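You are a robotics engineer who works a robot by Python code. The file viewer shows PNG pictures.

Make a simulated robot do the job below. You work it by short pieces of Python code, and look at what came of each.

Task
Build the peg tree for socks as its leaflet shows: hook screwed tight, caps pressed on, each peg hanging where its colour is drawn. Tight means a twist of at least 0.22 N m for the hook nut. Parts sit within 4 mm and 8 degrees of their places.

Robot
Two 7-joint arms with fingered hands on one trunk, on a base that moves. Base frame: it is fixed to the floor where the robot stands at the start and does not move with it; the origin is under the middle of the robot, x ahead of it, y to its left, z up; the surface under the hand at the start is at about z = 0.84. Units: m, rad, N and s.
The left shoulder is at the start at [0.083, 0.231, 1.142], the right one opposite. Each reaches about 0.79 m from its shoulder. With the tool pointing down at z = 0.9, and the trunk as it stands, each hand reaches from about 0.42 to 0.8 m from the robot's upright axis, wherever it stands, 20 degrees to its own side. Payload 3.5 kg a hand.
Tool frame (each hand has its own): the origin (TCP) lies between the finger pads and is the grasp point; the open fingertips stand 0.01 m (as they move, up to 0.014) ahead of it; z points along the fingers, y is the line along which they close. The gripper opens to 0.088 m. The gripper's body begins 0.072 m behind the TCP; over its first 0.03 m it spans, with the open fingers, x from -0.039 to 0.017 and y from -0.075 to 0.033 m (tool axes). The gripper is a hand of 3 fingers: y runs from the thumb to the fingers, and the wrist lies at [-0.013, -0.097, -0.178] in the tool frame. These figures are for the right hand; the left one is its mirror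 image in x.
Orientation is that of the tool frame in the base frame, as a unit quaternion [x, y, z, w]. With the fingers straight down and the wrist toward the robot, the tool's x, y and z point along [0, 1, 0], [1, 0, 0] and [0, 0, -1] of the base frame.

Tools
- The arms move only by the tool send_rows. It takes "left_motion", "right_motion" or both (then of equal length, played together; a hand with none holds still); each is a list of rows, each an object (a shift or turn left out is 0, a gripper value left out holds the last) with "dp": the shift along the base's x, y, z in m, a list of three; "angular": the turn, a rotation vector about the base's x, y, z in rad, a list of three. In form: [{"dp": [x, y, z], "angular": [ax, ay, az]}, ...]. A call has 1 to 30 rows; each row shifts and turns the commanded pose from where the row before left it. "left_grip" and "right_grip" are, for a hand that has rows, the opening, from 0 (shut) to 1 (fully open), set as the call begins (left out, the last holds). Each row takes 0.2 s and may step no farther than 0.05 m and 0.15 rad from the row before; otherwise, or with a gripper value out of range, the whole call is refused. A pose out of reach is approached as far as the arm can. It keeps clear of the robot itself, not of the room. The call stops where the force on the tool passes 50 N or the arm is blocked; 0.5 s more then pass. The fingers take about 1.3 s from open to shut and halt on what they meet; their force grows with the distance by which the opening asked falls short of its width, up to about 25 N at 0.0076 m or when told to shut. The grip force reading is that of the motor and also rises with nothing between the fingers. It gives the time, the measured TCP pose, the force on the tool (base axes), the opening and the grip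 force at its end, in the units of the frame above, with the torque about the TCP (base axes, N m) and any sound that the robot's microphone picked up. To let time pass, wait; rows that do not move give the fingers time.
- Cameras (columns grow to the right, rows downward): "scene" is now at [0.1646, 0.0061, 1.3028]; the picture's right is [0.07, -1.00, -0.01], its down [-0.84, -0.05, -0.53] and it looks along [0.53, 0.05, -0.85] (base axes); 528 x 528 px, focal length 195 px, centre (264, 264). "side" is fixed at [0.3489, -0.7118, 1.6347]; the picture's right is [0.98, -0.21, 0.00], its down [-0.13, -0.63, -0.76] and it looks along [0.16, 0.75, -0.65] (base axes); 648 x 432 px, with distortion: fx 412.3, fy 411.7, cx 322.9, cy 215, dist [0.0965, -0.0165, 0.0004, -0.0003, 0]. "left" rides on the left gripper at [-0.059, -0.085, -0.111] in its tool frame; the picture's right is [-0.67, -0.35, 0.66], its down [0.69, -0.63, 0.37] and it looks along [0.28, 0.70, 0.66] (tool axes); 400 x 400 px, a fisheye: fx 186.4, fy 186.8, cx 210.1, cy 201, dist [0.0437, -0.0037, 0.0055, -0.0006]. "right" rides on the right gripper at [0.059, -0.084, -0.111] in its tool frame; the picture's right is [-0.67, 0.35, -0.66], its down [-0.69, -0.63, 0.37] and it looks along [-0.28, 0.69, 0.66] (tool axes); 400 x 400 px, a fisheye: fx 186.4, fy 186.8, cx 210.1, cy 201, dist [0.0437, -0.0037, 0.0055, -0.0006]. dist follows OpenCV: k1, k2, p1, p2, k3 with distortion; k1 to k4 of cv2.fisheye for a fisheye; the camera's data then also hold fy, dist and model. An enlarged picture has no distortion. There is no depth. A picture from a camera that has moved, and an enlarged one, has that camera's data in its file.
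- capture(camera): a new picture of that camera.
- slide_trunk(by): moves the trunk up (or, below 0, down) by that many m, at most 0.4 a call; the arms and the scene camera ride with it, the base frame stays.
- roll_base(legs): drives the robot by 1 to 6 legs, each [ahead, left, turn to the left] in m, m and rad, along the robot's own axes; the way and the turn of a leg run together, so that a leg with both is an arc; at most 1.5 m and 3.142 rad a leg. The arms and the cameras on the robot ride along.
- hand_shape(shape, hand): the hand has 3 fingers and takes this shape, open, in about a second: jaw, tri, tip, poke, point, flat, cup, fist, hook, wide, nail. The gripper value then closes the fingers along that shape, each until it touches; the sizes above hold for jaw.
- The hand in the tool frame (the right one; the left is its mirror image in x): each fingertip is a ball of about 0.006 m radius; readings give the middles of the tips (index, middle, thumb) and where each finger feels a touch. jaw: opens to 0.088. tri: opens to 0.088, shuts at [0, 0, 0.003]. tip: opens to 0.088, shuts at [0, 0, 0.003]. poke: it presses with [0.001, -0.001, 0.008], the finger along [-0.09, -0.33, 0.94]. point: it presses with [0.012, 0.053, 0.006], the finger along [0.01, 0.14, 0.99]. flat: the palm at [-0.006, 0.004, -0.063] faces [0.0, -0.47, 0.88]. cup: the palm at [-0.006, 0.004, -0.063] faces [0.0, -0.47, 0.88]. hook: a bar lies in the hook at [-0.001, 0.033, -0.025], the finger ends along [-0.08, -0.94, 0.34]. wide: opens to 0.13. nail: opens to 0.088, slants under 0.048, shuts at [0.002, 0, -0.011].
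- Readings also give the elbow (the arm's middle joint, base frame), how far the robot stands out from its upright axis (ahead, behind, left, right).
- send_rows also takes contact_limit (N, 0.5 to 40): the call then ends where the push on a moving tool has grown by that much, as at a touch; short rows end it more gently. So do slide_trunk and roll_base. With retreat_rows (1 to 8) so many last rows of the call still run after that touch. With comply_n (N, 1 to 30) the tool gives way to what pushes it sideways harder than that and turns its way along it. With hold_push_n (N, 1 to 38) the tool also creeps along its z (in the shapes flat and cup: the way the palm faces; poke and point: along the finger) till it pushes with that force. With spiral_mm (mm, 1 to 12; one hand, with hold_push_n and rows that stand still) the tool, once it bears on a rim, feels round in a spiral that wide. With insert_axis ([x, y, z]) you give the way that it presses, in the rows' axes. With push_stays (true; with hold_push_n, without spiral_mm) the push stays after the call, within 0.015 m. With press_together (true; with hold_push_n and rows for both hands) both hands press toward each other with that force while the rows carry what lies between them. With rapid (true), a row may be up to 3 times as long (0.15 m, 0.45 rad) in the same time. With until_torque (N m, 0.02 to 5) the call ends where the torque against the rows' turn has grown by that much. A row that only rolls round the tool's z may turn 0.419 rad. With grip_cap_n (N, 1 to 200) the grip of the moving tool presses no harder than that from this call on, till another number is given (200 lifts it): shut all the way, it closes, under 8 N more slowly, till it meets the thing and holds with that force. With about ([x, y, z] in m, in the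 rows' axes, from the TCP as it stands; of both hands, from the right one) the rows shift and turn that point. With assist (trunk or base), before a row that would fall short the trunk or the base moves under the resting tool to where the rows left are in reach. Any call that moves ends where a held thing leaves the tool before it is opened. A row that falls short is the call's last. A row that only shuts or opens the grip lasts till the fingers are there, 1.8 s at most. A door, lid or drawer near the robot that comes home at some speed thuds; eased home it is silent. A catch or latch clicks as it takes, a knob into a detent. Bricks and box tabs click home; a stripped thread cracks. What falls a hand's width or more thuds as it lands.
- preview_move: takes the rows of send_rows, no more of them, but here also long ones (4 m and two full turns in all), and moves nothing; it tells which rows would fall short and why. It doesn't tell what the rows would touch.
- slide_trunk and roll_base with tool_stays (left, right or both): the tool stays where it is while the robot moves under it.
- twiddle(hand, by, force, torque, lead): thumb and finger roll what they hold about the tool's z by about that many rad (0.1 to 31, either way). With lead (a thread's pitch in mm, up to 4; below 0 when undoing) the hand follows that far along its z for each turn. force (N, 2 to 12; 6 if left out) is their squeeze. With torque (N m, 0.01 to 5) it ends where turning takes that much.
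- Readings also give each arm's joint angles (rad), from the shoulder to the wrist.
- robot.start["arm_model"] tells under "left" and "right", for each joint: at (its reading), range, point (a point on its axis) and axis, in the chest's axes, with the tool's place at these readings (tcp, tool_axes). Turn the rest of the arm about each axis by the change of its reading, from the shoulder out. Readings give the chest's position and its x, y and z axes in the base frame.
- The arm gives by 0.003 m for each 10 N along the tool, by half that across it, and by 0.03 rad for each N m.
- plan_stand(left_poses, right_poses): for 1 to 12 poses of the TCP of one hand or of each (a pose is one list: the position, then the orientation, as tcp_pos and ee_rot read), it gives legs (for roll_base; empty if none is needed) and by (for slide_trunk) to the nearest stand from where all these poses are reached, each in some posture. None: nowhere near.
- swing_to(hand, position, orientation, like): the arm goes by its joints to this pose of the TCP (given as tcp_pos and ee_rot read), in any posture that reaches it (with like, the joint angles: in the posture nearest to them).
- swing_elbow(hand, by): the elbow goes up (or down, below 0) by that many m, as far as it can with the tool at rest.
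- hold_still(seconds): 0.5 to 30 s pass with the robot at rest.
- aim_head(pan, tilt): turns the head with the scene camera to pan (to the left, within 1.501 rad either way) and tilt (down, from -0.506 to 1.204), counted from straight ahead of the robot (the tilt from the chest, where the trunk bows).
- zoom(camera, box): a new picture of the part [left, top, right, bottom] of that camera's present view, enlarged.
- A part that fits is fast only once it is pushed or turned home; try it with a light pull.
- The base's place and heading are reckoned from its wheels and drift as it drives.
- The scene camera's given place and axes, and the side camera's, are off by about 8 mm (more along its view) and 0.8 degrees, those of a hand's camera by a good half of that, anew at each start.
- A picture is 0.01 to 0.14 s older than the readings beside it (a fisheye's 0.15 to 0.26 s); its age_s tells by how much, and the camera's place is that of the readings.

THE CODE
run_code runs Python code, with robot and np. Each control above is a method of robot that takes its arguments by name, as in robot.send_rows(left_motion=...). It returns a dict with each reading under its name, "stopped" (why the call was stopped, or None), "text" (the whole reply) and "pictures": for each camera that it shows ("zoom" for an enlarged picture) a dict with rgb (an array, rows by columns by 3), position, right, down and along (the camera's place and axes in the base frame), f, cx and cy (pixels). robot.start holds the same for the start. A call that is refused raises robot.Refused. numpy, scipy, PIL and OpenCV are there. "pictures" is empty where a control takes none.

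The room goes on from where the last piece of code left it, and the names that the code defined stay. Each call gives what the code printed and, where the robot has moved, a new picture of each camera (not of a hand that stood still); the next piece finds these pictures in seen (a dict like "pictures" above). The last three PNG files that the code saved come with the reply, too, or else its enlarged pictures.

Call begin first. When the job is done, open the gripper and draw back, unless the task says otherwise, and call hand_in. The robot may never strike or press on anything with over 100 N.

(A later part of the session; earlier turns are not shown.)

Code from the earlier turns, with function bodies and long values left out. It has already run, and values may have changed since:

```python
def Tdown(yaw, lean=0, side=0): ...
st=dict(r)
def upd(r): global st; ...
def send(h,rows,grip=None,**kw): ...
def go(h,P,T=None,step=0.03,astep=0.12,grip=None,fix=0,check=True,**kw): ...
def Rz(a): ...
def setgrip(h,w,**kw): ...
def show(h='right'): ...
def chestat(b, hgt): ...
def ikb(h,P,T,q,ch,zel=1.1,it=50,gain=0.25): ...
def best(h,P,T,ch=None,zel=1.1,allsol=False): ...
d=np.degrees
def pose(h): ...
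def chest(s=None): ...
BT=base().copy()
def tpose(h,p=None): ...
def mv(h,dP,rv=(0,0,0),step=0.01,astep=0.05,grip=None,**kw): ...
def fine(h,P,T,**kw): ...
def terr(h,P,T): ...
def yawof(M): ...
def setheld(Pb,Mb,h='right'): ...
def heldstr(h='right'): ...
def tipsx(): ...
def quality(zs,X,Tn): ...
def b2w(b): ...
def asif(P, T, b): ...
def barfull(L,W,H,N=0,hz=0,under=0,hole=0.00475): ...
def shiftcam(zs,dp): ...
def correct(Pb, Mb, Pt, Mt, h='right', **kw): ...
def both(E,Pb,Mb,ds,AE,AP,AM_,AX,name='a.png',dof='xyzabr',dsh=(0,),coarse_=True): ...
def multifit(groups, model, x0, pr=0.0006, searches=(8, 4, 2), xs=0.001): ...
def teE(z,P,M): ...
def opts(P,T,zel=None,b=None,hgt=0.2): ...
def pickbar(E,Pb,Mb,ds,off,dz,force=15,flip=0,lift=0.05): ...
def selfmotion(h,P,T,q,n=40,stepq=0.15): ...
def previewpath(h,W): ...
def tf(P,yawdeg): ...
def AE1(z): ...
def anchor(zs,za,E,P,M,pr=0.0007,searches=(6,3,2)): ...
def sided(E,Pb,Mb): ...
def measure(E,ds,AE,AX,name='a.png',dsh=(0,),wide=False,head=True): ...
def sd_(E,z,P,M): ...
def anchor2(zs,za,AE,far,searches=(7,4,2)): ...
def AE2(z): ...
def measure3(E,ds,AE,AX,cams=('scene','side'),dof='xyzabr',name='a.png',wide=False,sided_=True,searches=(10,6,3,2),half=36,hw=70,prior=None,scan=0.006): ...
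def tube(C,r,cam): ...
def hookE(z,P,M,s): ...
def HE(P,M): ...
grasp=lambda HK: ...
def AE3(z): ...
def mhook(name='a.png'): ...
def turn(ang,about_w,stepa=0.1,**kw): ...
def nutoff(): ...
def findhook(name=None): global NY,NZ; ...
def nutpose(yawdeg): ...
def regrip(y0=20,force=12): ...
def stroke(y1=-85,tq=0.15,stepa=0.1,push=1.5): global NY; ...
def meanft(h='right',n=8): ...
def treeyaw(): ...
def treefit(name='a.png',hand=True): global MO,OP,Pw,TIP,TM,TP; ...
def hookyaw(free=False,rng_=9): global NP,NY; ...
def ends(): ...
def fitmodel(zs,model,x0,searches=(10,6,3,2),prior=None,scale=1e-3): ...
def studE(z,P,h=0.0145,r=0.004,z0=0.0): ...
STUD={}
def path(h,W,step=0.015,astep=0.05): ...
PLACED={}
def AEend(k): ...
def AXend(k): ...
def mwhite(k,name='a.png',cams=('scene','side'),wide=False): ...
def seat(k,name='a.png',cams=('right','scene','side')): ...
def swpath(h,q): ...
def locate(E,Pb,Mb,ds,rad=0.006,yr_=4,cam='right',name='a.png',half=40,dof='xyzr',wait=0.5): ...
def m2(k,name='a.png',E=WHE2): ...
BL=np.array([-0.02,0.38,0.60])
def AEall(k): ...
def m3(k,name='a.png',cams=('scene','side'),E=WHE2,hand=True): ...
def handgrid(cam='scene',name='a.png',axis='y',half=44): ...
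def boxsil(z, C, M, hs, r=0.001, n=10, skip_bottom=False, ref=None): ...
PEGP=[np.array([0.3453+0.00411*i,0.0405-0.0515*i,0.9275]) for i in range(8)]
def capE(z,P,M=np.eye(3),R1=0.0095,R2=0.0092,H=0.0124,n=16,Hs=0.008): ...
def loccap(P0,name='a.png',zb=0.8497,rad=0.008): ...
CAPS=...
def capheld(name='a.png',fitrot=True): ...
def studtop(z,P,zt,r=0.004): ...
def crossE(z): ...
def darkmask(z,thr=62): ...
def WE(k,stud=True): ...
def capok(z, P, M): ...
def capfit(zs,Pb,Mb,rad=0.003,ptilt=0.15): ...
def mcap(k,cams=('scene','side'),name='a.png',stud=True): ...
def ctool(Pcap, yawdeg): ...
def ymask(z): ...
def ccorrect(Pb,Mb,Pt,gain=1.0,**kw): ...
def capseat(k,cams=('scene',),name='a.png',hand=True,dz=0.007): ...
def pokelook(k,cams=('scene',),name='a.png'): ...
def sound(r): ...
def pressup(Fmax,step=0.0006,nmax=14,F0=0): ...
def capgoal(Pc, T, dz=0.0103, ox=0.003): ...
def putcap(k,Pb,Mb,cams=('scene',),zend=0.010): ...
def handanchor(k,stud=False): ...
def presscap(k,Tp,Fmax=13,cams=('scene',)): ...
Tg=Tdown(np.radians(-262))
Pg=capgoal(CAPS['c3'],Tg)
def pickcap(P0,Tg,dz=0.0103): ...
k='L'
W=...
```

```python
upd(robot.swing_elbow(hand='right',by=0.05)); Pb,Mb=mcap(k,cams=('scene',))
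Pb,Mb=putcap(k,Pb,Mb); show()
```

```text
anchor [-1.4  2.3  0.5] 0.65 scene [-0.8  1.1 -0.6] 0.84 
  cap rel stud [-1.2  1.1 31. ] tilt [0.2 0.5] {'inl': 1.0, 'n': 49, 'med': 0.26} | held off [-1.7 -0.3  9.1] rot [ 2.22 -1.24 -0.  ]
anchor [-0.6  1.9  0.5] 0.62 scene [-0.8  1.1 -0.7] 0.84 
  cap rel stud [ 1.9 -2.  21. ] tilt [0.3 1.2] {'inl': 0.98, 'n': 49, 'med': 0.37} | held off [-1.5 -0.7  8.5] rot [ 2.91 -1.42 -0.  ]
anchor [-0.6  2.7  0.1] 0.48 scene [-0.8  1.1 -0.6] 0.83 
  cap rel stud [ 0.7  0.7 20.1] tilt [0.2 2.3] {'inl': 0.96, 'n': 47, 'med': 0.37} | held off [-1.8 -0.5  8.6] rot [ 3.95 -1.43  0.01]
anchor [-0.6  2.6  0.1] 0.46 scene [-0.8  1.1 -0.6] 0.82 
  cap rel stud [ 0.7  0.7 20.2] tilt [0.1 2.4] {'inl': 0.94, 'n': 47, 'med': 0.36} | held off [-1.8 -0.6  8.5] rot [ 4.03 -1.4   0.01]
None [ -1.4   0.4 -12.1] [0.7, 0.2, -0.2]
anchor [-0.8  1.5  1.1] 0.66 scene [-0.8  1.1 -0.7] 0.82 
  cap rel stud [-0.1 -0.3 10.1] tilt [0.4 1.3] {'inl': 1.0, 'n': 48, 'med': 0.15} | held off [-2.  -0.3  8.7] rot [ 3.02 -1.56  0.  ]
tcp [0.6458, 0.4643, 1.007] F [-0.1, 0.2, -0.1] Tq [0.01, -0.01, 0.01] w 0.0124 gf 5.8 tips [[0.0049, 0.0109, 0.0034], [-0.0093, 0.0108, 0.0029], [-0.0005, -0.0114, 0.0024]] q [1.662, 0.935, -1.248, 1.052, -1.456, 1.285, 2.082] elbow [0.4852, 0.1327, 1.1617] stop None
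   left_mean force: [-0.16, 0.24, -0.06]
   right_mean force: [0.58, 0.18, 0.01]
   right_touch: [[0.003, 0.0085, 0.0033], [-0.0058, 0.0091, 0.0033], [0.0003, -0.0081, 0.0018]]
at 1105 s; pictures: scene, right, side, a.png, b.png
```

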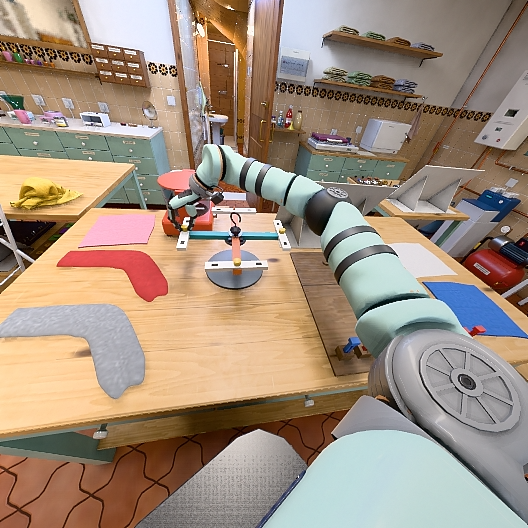

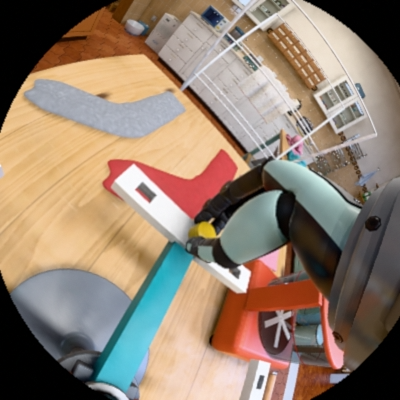

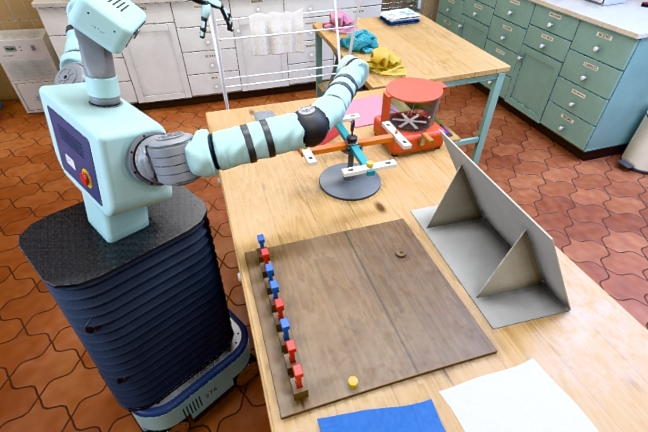

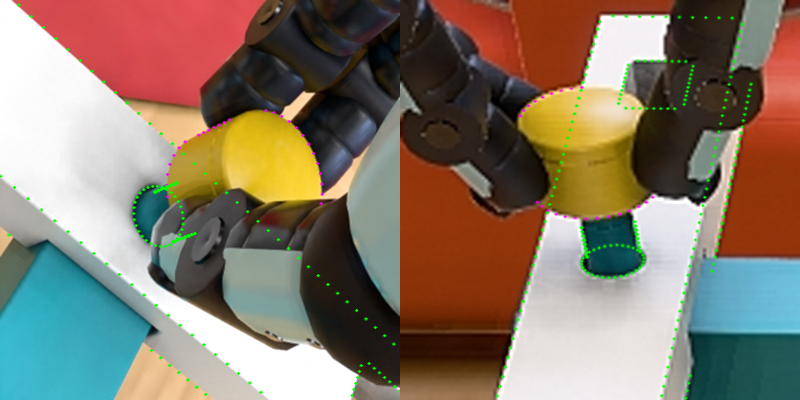

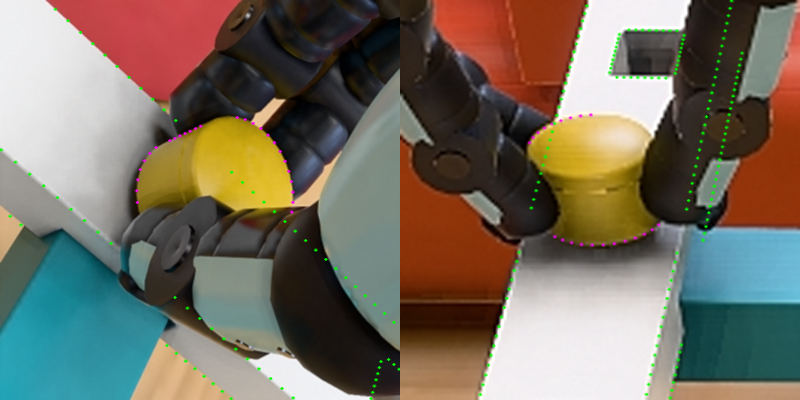

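```python
setgrip('right',0.028)
r=mv('right',(0,0,0.04),step=0.005,contact_limit=3); assert not st['stopped'],st['stopped']
Tp=Tdown(np.radians(-268))
go('right',STUD[k]+[0,0,0.066],Tp,step=0.01,astep=0.06)
P,M=capseat(k,name='b.png'); assert abs((P-STUD[k])[2]-0.0075)<0.002 and np.hypot(*(P-STUD[k])[:2])<0.002
PK=np.array([0.0005,0.0005,0.009])
print(presscap(k,Tp))
```

```text
anchor [-0.7  2.3 -0.6] 0.88 scene [-0.9  1.2 -0.7] 0.97 
  cap rel stud [-0.3 -0.3  7.6] gap to white 0.8 tilt [-0.8 -1.2] {'inl': 0.87, 'n': 73, 'med': 0.3}
anchor [-0.3  1.   0.8] 0.79
True [ 3.  -3.  29.5]
z 31.6 F [ 0.  -0.3  0.6] ['heard: snap'] 
True
at 1120 s; pictures: scene, right, side, b.png, a.png
```

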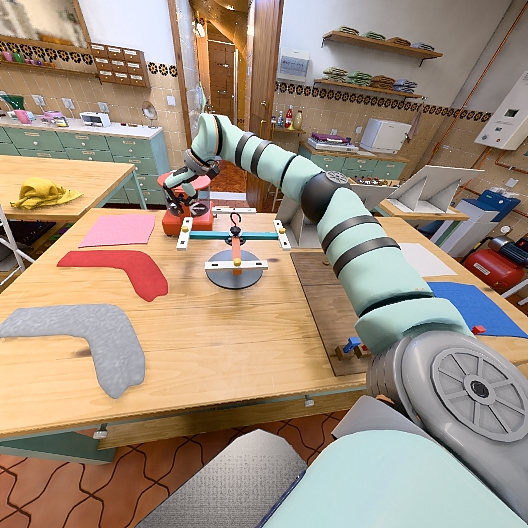

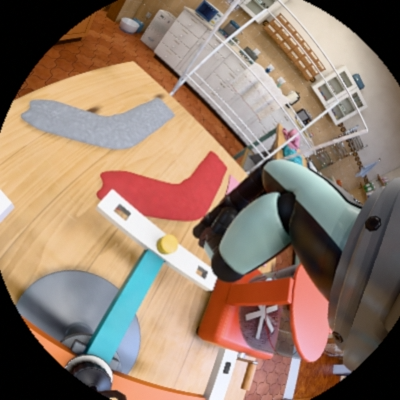

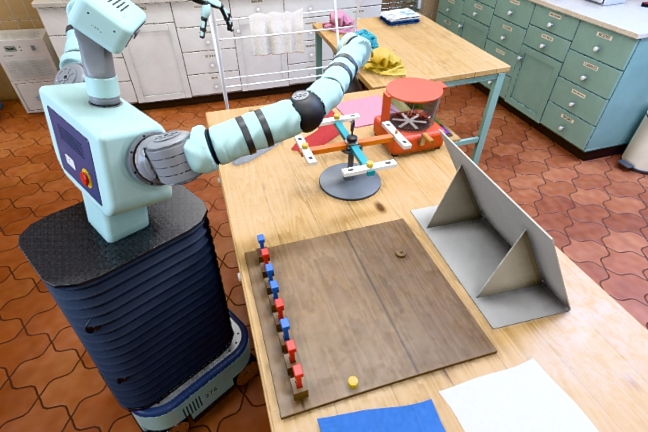

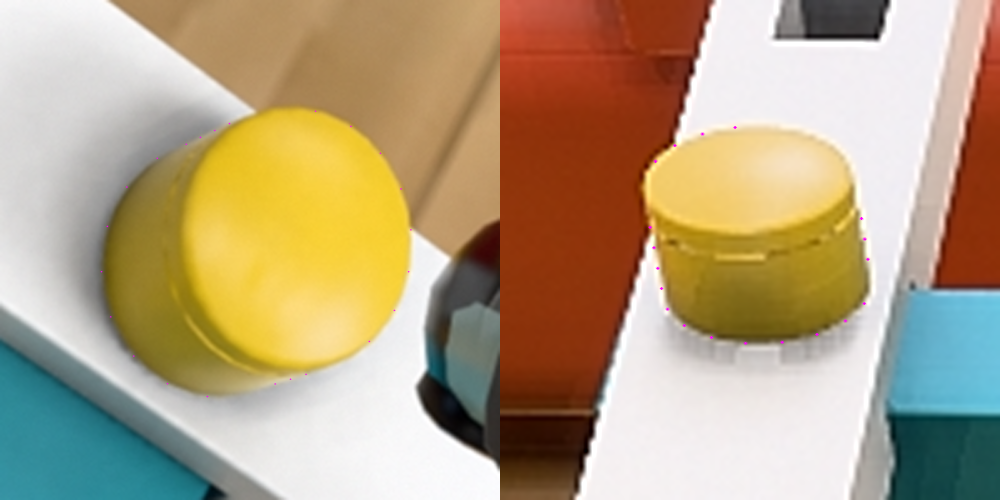

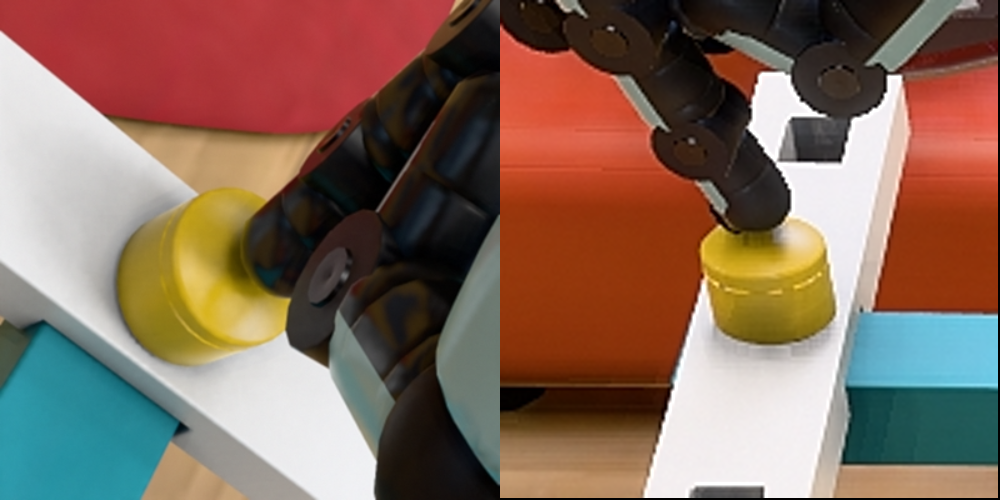

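```python
print(presscap(k,Tp,Fmax=10.5))
def pulltest(k,Tg):
    upd(robot.hand_shape(shape='jaw',hand='right')); setgrip('right',0.032)
    go('right',STUD[k]+[0,0,0.045],Tg,step=0.008,astep=0.06); d1=handanchor(k); d1=np.clip(d1,-0.002,0.002)
    Pg=capgoal(STUD[k]+[0,0,0.0075],Tg,0.012)-d1
    fine('right',Pg,Tg,step=0.004,contact_limit=2.5); e=terr('right',Pg,Tg); print(st['stopped'],e)
    if np.abs(e[0]).max()>1.5: fine('right',Pg,Tg,step=0.001,contact_limit=2.5)
    setgrip('right',0,grip_cap_n=7); print(tipsx(),st['right_mean force'])
    for i in range(10):
        r=send('right',[{'dp':[0,0,0.0005]},{'dp':[0,0,0]},{'dp':[0,0,0]},{'dp':[0,0,0]}],None)
        F=np.array(st['right_mean force']); print('z %.1f'%((pose('right')[0][2]-STUD[k][2])*1e3),'F',np.round(F,1),sound(r),r['stopped'] or '')
        if F[2]<-1.8 or r['stopped']: break
    setgrip('right',0.03); mv('right',(0,0,0.045),step=0.006,contact_limit=3); print(st['stopped'])
    return capseat(k,name='b.png')
P,M=pulltest(k,Tp)
```

```text
anchor [0.2 0.9 0.5] 0.81
True [ 1.  -3.1 30.6]
z 28.3 F [-0.2  0.6  0.4] [] 
z 30.1 F [ 0.8 -0.6  1.7] [] 
z 29.9 F [-0.9 -0.5  3.1] [] 
z 29.9 F [ 0.1 -0.5  5.8] [] 
z 29.9 F [0.1 0.  7.1] [] 
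z 30.2 F [ 0.  -1.9  7.8] [] 
z 29.3 F [ 0.1 -2.6  8.9] [] 
z 29.7 F [-0.6 -0.8  7.3] [] 
z 29.4 F [1.  2.6 8.6] [] 
z 29.0 F [0.2 3.2 8.7] [] 
z 29.0 F [ 0.4  4.7 10.7] [] 
False
anchor [-1.2  2.1  0.6] 0.66
None (array([-0.6,  0.2, -0.7]), array([0.18, 0.35, 0.06]))
(6.9 9.5 4.3) (-8.5 11.1 3.2) (-0.6 -15.5 3.4) gf 4.9 [-0.23, -0.18, 0.11]
z 19.1 F [ 0.3 -0.4 -0.1] [] 
z 20.0 F [ 0.8 -0.5 -1.6] [] 
z 19.9 F [-0.3  0.3 -0.9] [] 
z 20.0 F [ 0.  -0.6 -1.2] [] 
z 21.5 F [-0.5 -1.8 -3.8] [] 
None
anchor [ 0.6  2.2 -0.1] 0.43 scene [-0.6  1.1 -0.3] 0.97 
  cap rel stud [-0.5 -0.3  7.9] gap to white 1.1 tilt [-1.8 -1.9] {'inl': 0.84, 'n': 70, 'med': 0.18}
at 1160 s; pictures: scene, right, side, a.png, b.png
```

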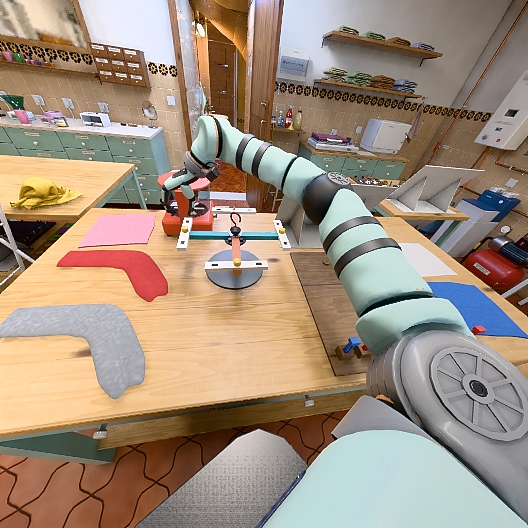

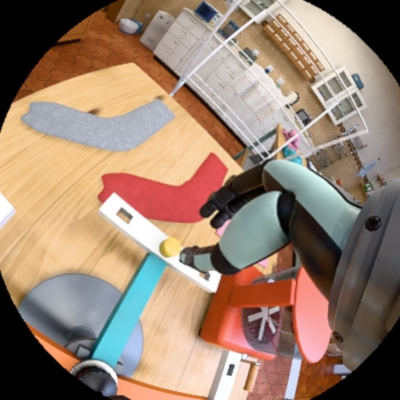

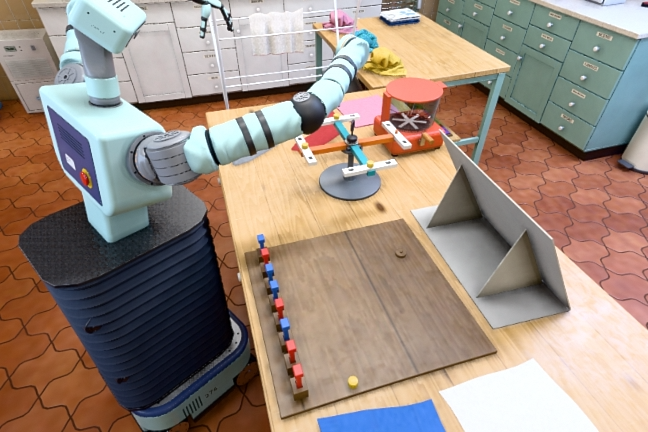

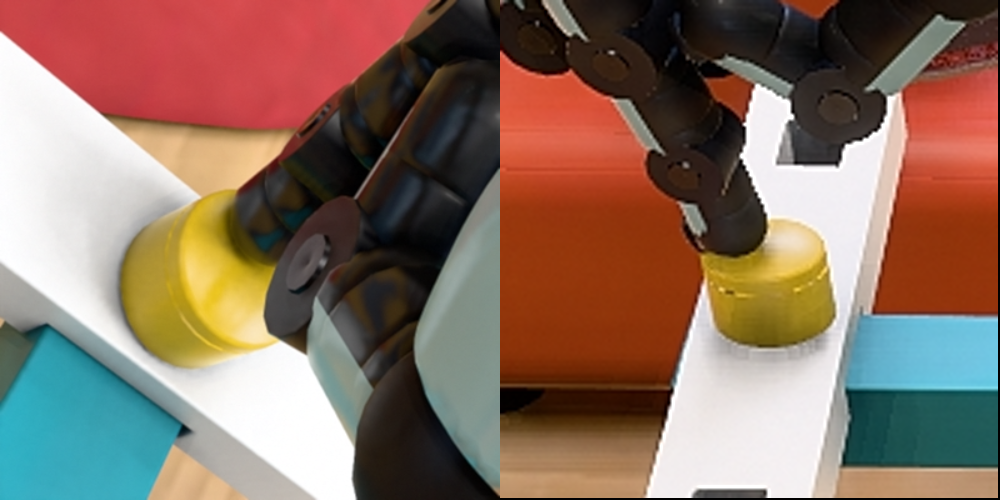

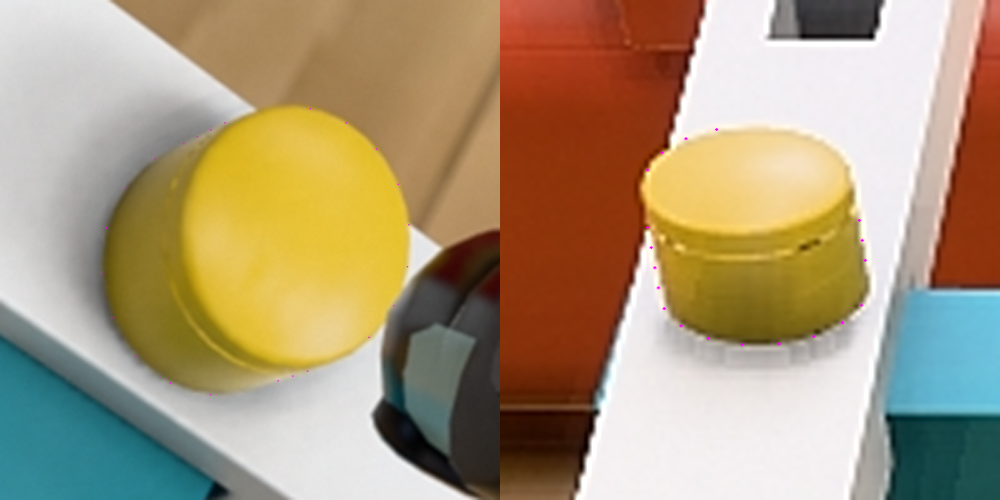

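```python
Tg=Tdown(np.radians(-135)); Pg=capgoal(CAPS['c4'],Tg); Ty=lambda a:Tdown(np.radians(a))
W=[((0.58,0.45,1.09),Ty(-260)),((0.52,0.30,1.10),Ty(-235)),((0.50,0.05,1.06),Ty(-200)),((0.51,-0.2,0.99),Ty(-160)),(Pg+[0.005,0,0.09],Tg),(Pg+[0,0,0.05],Tg)]
print(previewpath('right',W)); path('right',W,step=0.025); setgrip('right',0.032)
pickcap(CAPS['c4'],Tg)
```

```text
every row is in reach
   q [1.801, 1.073, -1.239, 1.316, -1.466, 1.431, 2.183] elbow z 1.2105
   q [1.684, 1.497, -1.15, 1.676, -1.271, 1.719, 1.614] elbow z 1.2128
   q [1.466, 1.99, -1.243, 1.714, -1.63, 2.48, 0.138] elbow z 1.2225
   q [1.1, 2.131, -1.428, 1.414, -2.142, 2.4, -1.216] elbow z 1.2425
   q [1.168, 2.18, -1.827, 1.248, -1.95, 1.747, -1.501] elbow z 1.2362
   q [1.176, 2.149, -1.937, 1.3, -1.862, 1.595, -1.375] elbow z 1.2299
cap at [ 0.4787 -0.3326  0.8497] q 1.0 free-z [ 0.4784 -0.3327  0.8491] 1.0
cap at [ 0.4759 -0.3315  0.8497] q 0.76 free-z [ 0.4755 -0.3316  0.8492] 0.76
None (array([-0. , -1. , -0.7]), array([ 0.13, -0.2 , -0.39]))
cap at [ 0.4763 -0.3328  0.8497] q 0.78 free-z [ 0.4762 -0.3329  0.8496] 0.78
(array([-0.6,  0.4, -0.5]), array([ 0.11, -0.18, -0.38]))
off [-2.3 -1.6  9.8] rot [-0.21  0.05 -0.  ]
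(4.7 12.8 2.2) (-8.6 13.5 3.8) (-0.1 -11.9 2.9) gf 4.6
cap held off [-3.8  2.2 10.3] rot [-1.1   0.99 -0.  ] q 0.67 tilt [ 1.3 -0.1]
(5.1 12.1 2.7) (-8.8 13.0 4.3) (0.5 -11.8 2.7) gf 3.8
at 1183 s; pictures: scene, right, side, a.png, b.png
```

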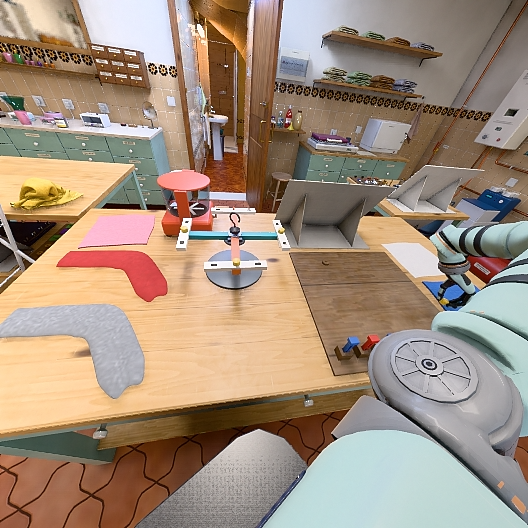

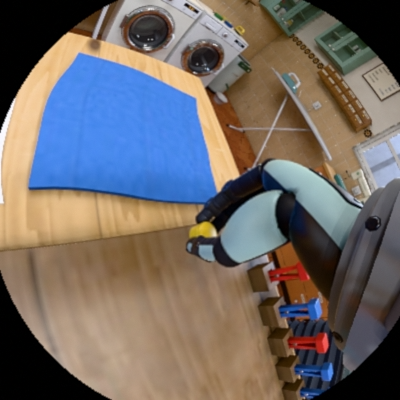

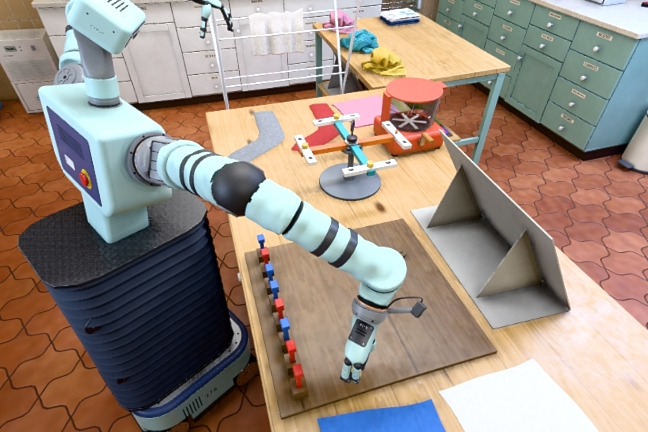

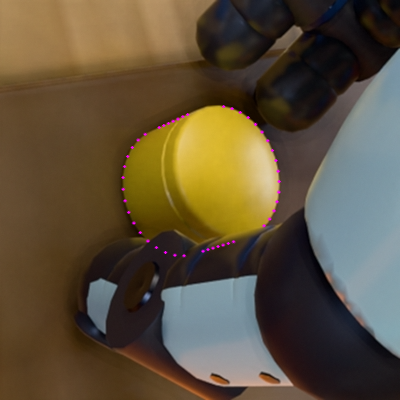

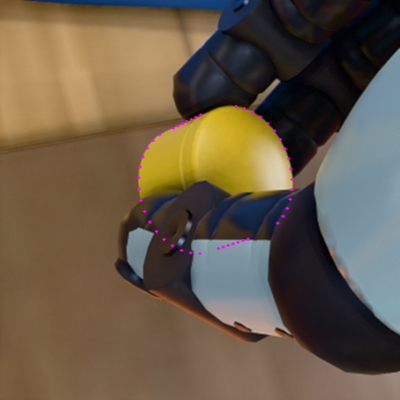

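```python
k='far'
W=[ctool((0.56,-0.32,0.96),-110),ctool((0.635,-0.29,0.98),-88),ctool((0.64,-0.13,1.04),-60),ctool((0.677,0.04,1.07),-35),ctool((0.76,0.226,1.08),-12),ctool(STUD[k]+[0,0,0.065],-5)]
print(previewpath('right',W)); path('right',W,step=0.02)
upd(robot.swing_elbow(hand='right',by=0.03)); go('right',*ctool(STUD[k]+[0,0,0.032],-5),step=0.01); show()
Pb,Mb=mcap(k)
```

```text
every row is in reach
   q [1.223, 2.115, -1.703, 1.197, -2.07, 1.623, -1.747] elbow z 1.2269
   q [1.239, 2.039, -1.559, 1.141, -2.124, 1.529, -2.0] elbow z 1.2219
   q [1.393, 2.152, -1.323, 1.665, -2.349, 1.733, -2.161] elbow z 1.2362
   q [1.435, 1.864, -1.08, 1.737, -2.487, 1.908, -2.347] elbow z 1.2174
   q [1.724, 1.328, -1.236, 1.286, -2.496, 1.794, -2.597] elbow z 1.2111
   q [1.787, 0.876, -1.292, 0.689, -2.421, 1.576, -2.73] elbow z 1.1944
tcp [0.7991, 0.3384, 1.0314] F [0.1, -0.4, 0.4] Tq [0.0, 0.01, -0.01] w 0.0113 gf 4.1 tips [[0.0044, 0.0124, 0.0023], [-0.01, 0.0119, 0.0026], [-0.0001, -0.0123, 0.0033]] q [1.874, 0.916, -1.677, 0.778, -2.072, 1.375, -2.553] elbow [0.4783, 0.1471, 1.2049] stop None
   right_touch: [[0.0029, 0.0082, 0.0036], [-0.0088, 0.0089, 0.003], [-0.0023, -0.0082, 0.0026]]
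   right joints allow a turn about the tool's z of: [0.349, -0.349]
anchor [-0.2  2.3 -0.9] 0.66 scene [-0.5  1.8 -0.9] 0.96 side [-0.3  0.  -0.2] 0.89 
  cap rel stud [-0.7  4.1 33.1] tilt [ 3.1 -1.3] {'inl': 0.92, 'n': 82, 'med': 0.34} | held off [-3.4  0.7  8.7] rot [ 2.04  0.07 -0.03]
at 1200 s; pictures: scene, right, side, a.png
```

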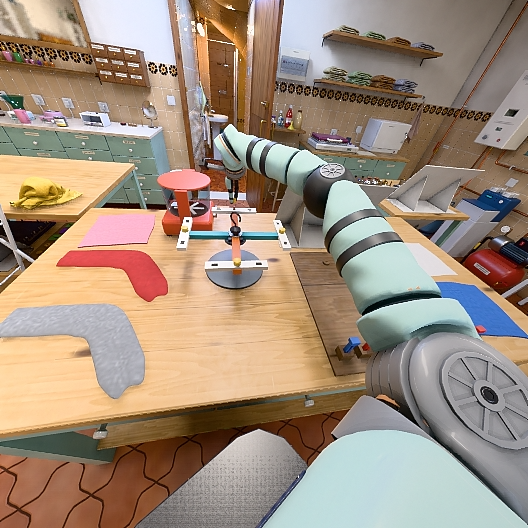

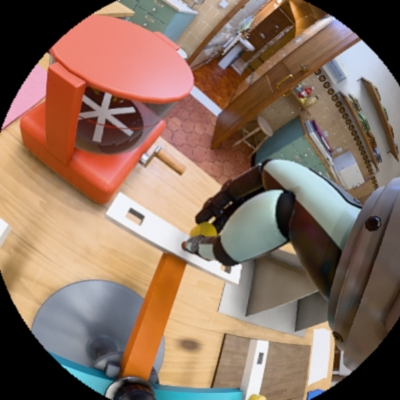

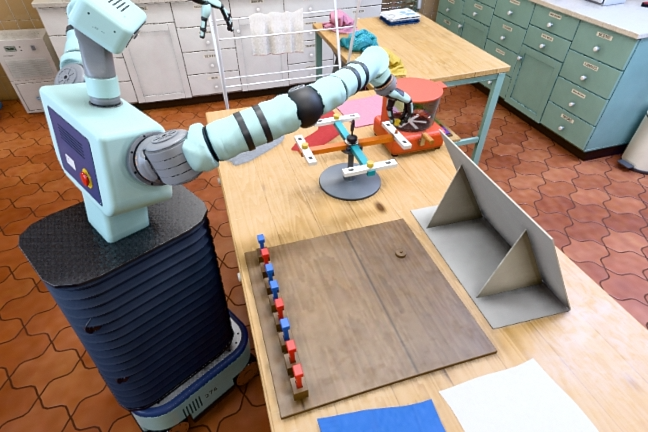

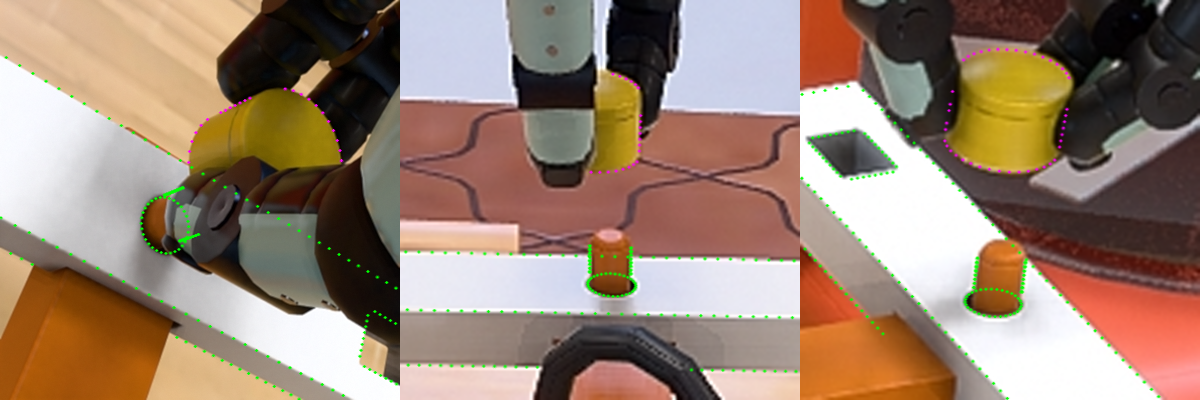

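```python
Pb,Mb=putcap(k,Pb,Mb,cams=('scene','side')); show()
```

```text
anchor [-0.6  1.7 -0.1] 0.61 scene [-0.5  1.8 -0.9] 0.95 side [-0.3  0.  -0.2] 0.83 
  cap rel stud [-0.9 -0.5 22. ] tilt [ 1.7 -1.5] {'inl': 0.95, 'n': 86, 'med': 0.26} | held off [-3.4  0.8  8.8] rot [ 2.22 -0.7  -0.02]
anchor [-1.4  2.4  0.8] 0.64 scene [-0.5  1.7 -0.9] 0.93 side [-0.3  0.  -0.2] 0.83 
  cap rel stud [-0.5 -0.7 18.9] tilt [ 1.  -0.9] {'inl': 0.89, 'n': 80, 'med': 0.32} | held off [-3.7  1.3  9.4] rot [ 1.37 -0.18 -0.01]
None [-1.   0.4 -8.7] [1.0, 0.6, 0.4]
anchor [-0.1  1.6  1.1] 0.67 scene [-0.5  1.6 -0.9] 0.93 side [-0.8  0.5  0.3] 0.83 
  cap rel stud [-0.8 -0.5 11.4] tilt [ 0.9 -2.2] {'inl': 0.88, 'n': 76, 'med': 0.27} | held off [-3.2  0.6  8.6] rot [ 1.46 -1.47 -0.01]
tcp [0.7992, 0.3331, 1.0088] F [0.3, 1.5, 1.1] Tq [0.01, 0.05, 0.02] w 0.0113 gf 4.5 tips [[0.0044, 0.0124, 0.0023], [-0.01, 0.0119, 0.0026], [-0.0001, -0.0123, 0.0033]] q [1.841, 0.953, -1.688, 0.874, -2.114, 1.321, -2.45] elbow [0.4805, 0.1384, 1.1982] stop None
   left_mean force: [0.4, 0.32, 0.26]
   right_mean force: [0.23, 0.75, -0.01]
   right_touch: [[0.0026, 0.008, 0.0029], [-0.0083, 0.0084, 0.0022], [-0.0013, -0.0085, 0.0022]]
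at 1207 s; pictures: scene, right, side, a.png, b.png
```

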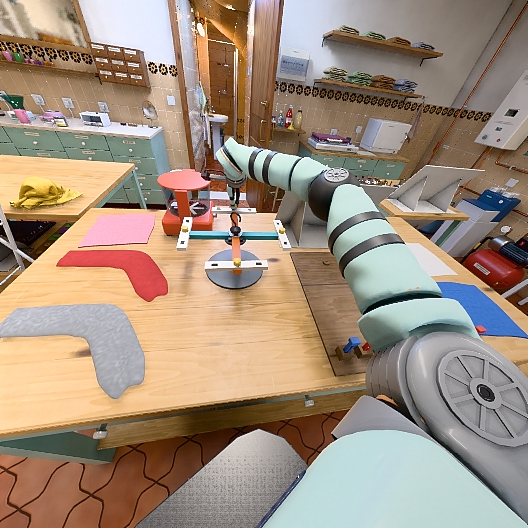

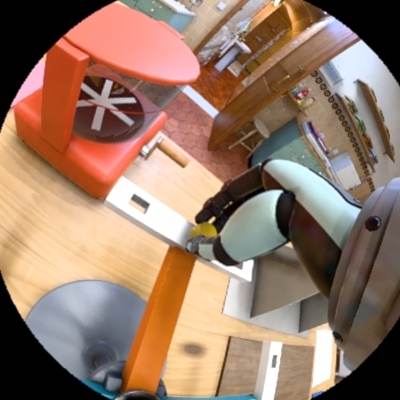

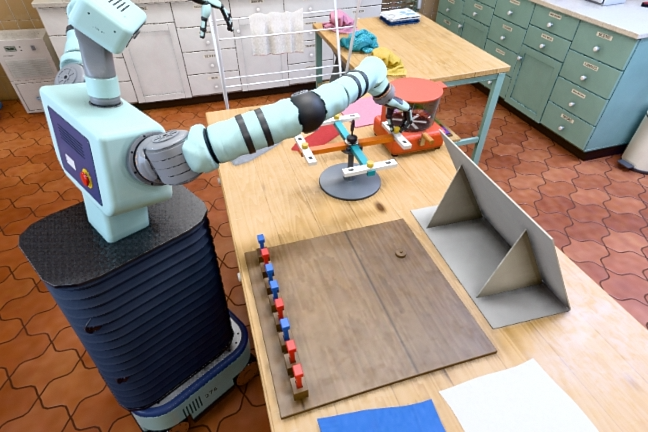

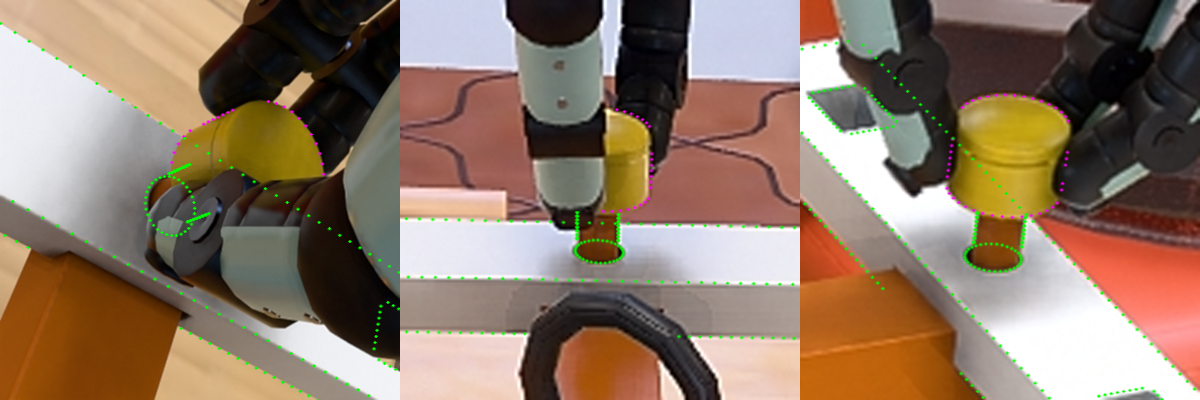

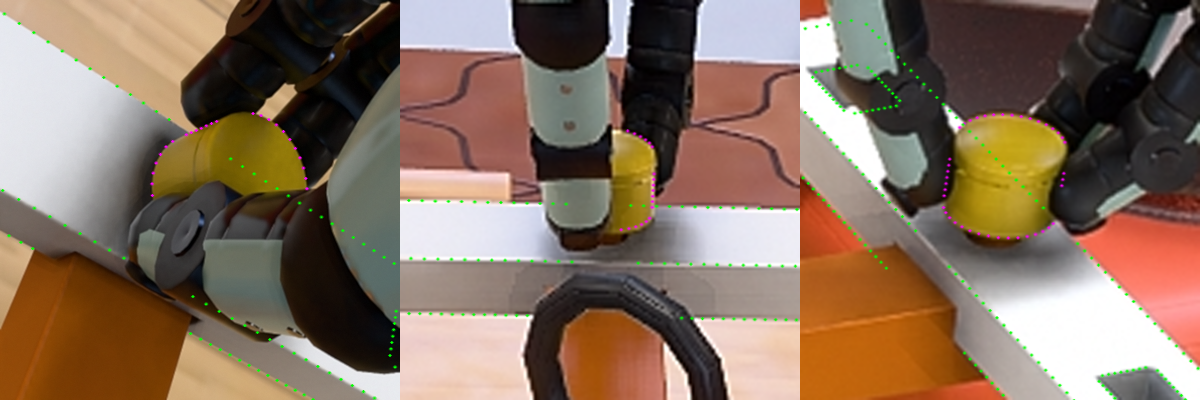

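```python
mv('right',(0.0004,0.0003,-0.002),step=0.0007,contact_limit=2); print(st['stopped'])
setgrip('right',0.028)
r=mv('right',(0,0,0.04),step=0.005,contact_limit=3); assert not st['stopped'],st['stopped']
Tp=Tdown(np.radians(-3))
go('right',STUD[k]+[0,0,0.064],Tp,step=0.01,astep=0.06)
P,M=capseat(k,cams=('scene','side'),name='b.png'); assert abs((P-STUD[k])[2]-0.007)<0.002 and np.hypot(*(P-STUD[k])[:2])<0.002
PK=np.array([0.001,0.002,0.009])
print(presscap(k,Tp,Fmax=12,cams=('scene','side')))
```

```text
None
anchor [ 0.2  2.2 -1. ] 0.87 scene [-0.5  1.7 -0.9] 1.0 side [-0.7  0.4  0.2] 0.87 
  cap rel stud [ 0.1 -0.4  7.1] gap to white 1.3 tilt [-3.6  0.7] {'inl': 0.89, 'n': 112, 'med': 0.31}
anchor [-0.9  2.2  1.8] 0.68
True [-1.6 -3.  30.4]
z 30.2 F [ 0.3 -0.1  0.9] [] 
z 30.0 F [ 0.  -0.6  3.7] [] 
z 30.1 F [-0.8 -0.4  3.8] [] 
z 30.5 F [-0.8 -0.4  5.9] [] 
z 30.7 F [-0.7 -0.3  7.7] [] 
z 30.5 F [0.9 0.5 7.3] [] 
z 29.2 F [2.5 0.8 9. ] ['heard: snap'] 
True
at 1229 s; pictures: scene, right, side, b.png, a.png
```

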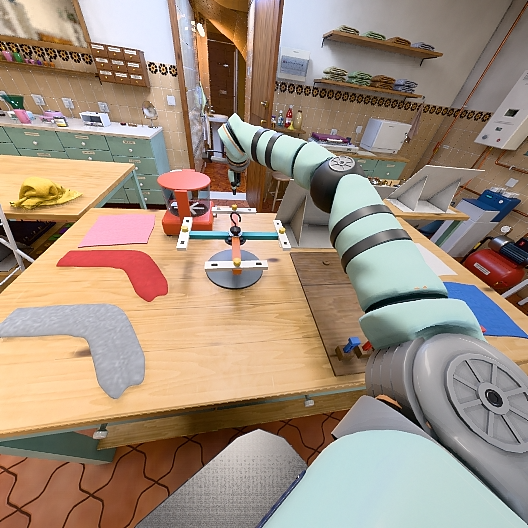

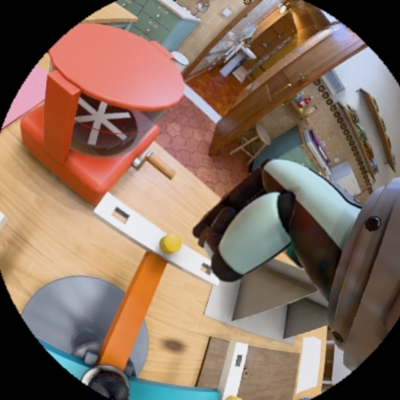

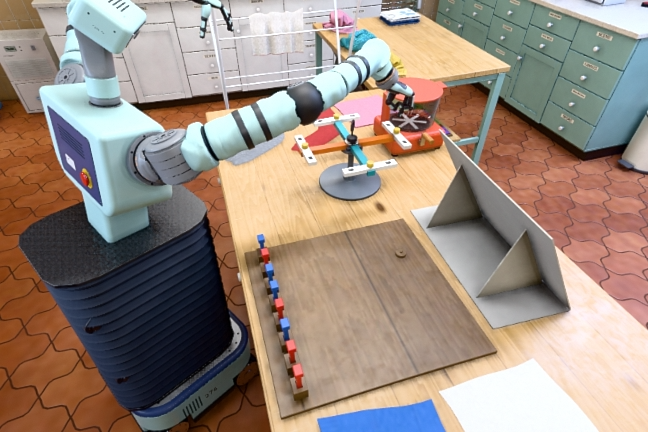

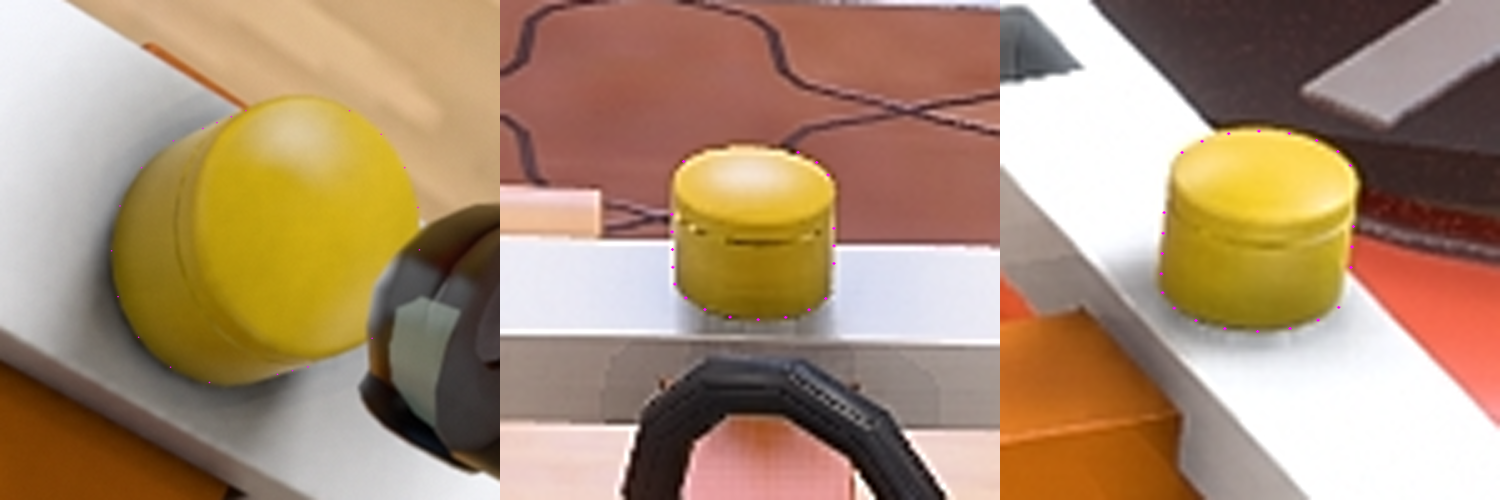

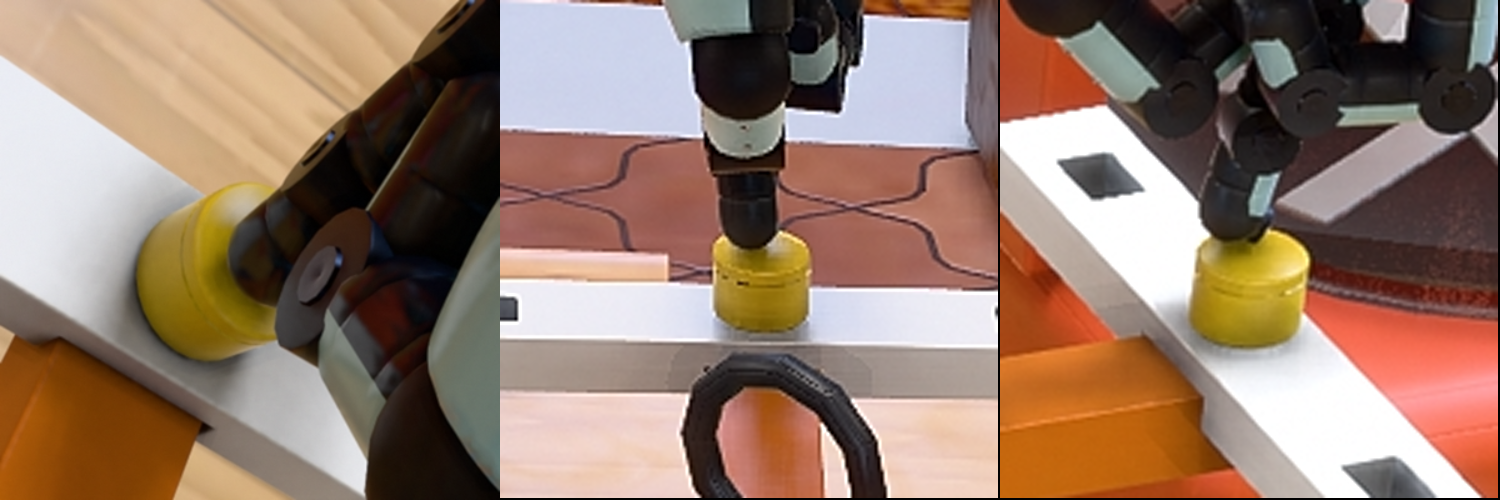

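```python
upd(robot.hand_shape(shape='jaw',hand='right')); setgrip('right',0.032)
SLOT={}
for kk in PLACED:
    P,M=PLACED[kk]
    for s in(1,-1): SLOT[kk+('+' if s>0 else '-')]=(P+s*0.0546*M[:,0],M)
for n,(P,M) in SLOT.items(): print(n,P,round(d(yawof(M)),1))
def marg2(P,T,b,zs,fam=1):
    ch=chestat(b,0.2); out=[]
    for z in zs:
        s=[o for o in best('right',np.r_[P[:2],z],T,ch,zel=max(1.1,z+0.1),allsol=True) if np.sign(o[1][5])==fam and o[1][2]<0]
        out.append(s[0][0] if s else -9)
    return min(out)
import time; t0=time.time()
BS={'BT':BT,'BL':BL,'B2':np.array([0.0,0.36,0.45]),'B3':np.array([-0.10,0.27,0.5]),'B4':np.array([-0.10,0.15,0.3]),'B5':np.array([-0.06,0.20,0.56])}
print(' '*8,list(BS))
for n,y in [('R+',94),('R-',94),('L+',94),('L-',94),('near+',184),('near-',184),('far+',4),('far-',4)]:
    print(n.ljust(8),[round(marg2(SLOT[n][0],Tdown(np.radians(y)),b,(1.005,1.10)),2) for b in BS.values()])
for i in (0,1,2,4,7):
    print(('peg%d'%i).ljust(8),[round(marg2(PEGP[i],Tdown(np.radians(184.6)),b,(0.925,1.0)),2) for b in BS.values()])
print(time.time()-t0)
```

```text
near+ [0.5067 0.3716 0.9954] 95.7
near- [0.5174 0.2629 0.9954] 95.7
R+ [0.7222 0.1877 0.9944] 4.9
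R- [0.6134 0.1783 0.9944] 4.9
far+ [0.7961 0.3926 0.9946] 95.8
far- [0.807  0.2839 0.9946] 95.8
L+ [0.7014 0.4775 0.9956] 5.2
L- [0.5927 0.4676 0.9956] 5.2
         ['BT', 'BL', 'B2', 'B3', 'B4', 'B5']
R+       [0.48, -9, 0.03, -9, -9, -9]
R-       [0.5, 0.52, 0.5, 0.52, -9, 0.57]
L+       [-9, 0.41, -9, -9, -9, -9]
L-       [0.66, 0.62, 0.67, -9, -9, -9]
near+    [0.54, 0.46, 0.52, -9, -9, -9]
near-    [0.47, 0.22, 0.38, -9, -9, 0.26]
far+     [-9, 0.19, 0.15, -9, -9, -9]
far-     [0.17, 0.02, 0.07, -9, -9, -9]
peg0     [0.09, -9, 0.21, 0.48, 0.7, 0.27]
peg1     [0.14, -9, 0.14, 0.49, 0.67, 0.29]
peg2     [0.05, -9, 0.1, 0.4, 0.6, 0.33]
peg4     [-9, 0.1, 0.14, 0.34, 0.4, 0.19]
peg7     [0.21, -9, 0.51, 0.43, 0.16, 0.24]
46.79338717460632
at 1231 s; pictures: scene, right, side
```

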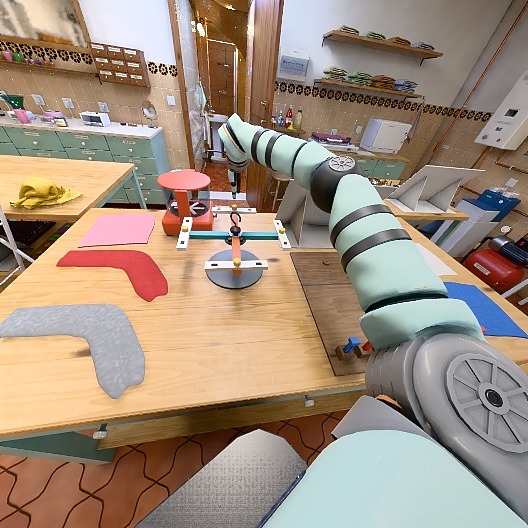

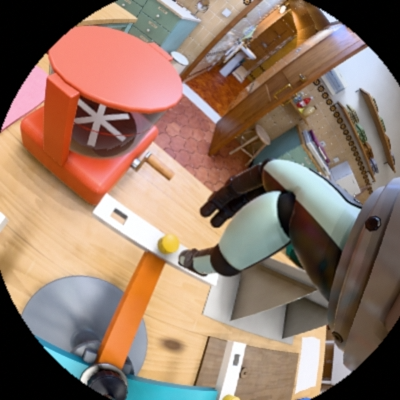

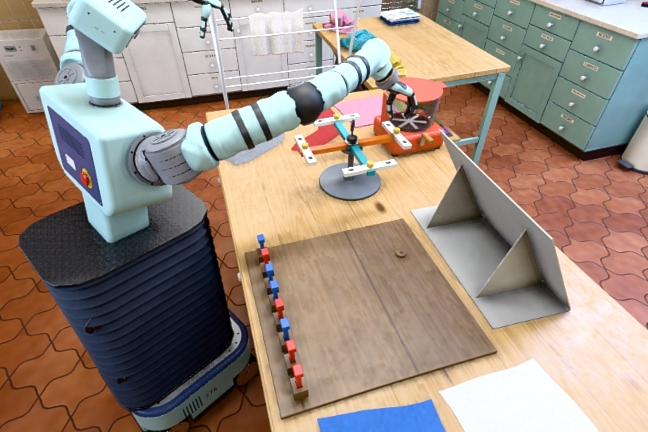

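```python
BK=np.array([-0.12,0.24,0.45])
print([round(marg2(PEGP[i],Tdown(np.radians(184.6)),BK,(0.925,1.0)),2) for i in(0,1,4,6,7)])
P,T=pose('right')
path('right',[(P+[-0.01,-0.02,0.025],Ty(-8)),((0.75,0.2,1.10),Ty(-15)),((0.66,0.02,1.08),Ty(-40))],step=0.02)
Pt=np.array([0.50,0.02,1.05]); q,e,m,ps=ikb('right',Pt,Ty(-178),[1.3,2.0,-1.3,1.8,-1.7,2.4,-0.2],chest(),1.15,it=12,gain=0.03); print(q,e,m); swpath('right',q)
```

```text
[0.56, 0.44, 0.39, 0.33, 0.18]
   q [1.983, 1.025, -1.733, 0.909, -2.107, 1.47, -2.543] elbow z 1.2353
   q [2.107, 1.407, -1.812, 1.351, -2.218, 1.6, -2.424] elbow z 1.2582
   q [2.197, 1.943, -1.861, 1.81, -2.564, 1.969, -2.316] elbow z 1.2226
[ 1.3107  1.9601 -1.1188  1.7161 -2.1178  2.8423 -0.5566] 0.005978769568905938 0.020000000000000018
[0.656 0.018 1.082] toolz [ 0.  0. -1.] elbow [ 0.36 -0.12  1.22]
[0.635 0.018 1.065] toolz [ 0.    0.18 -0.98] elbow [ 0.36 -0.12  1.22]
[0.614 0.017 1.052] toolz [ 0.05  0.29 -0.96] elbow [ 0.36 -0.12  1.22]
[0.59  0.015 1.043] toolz [ 0.12  0.31 -0.94] elbow [ 0.36 -0.12  1.22]
[0.563 0.014 1.039] toolz [ 0.16  0.25 -0.96] elbow [ 0.36 -0.12  1.22]
[0.534 0.015 1.04 ] toolz [ 0.13  0.13 -0.98] elbow [ 0.36 -0.12  1.22]
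[0.503 0.018 1.048] toolz [ 0.02 -0.   -1.  ] elbow [ 0.36 -0.12  1.22]
at 1237 s; pictures: scene, right, side
```

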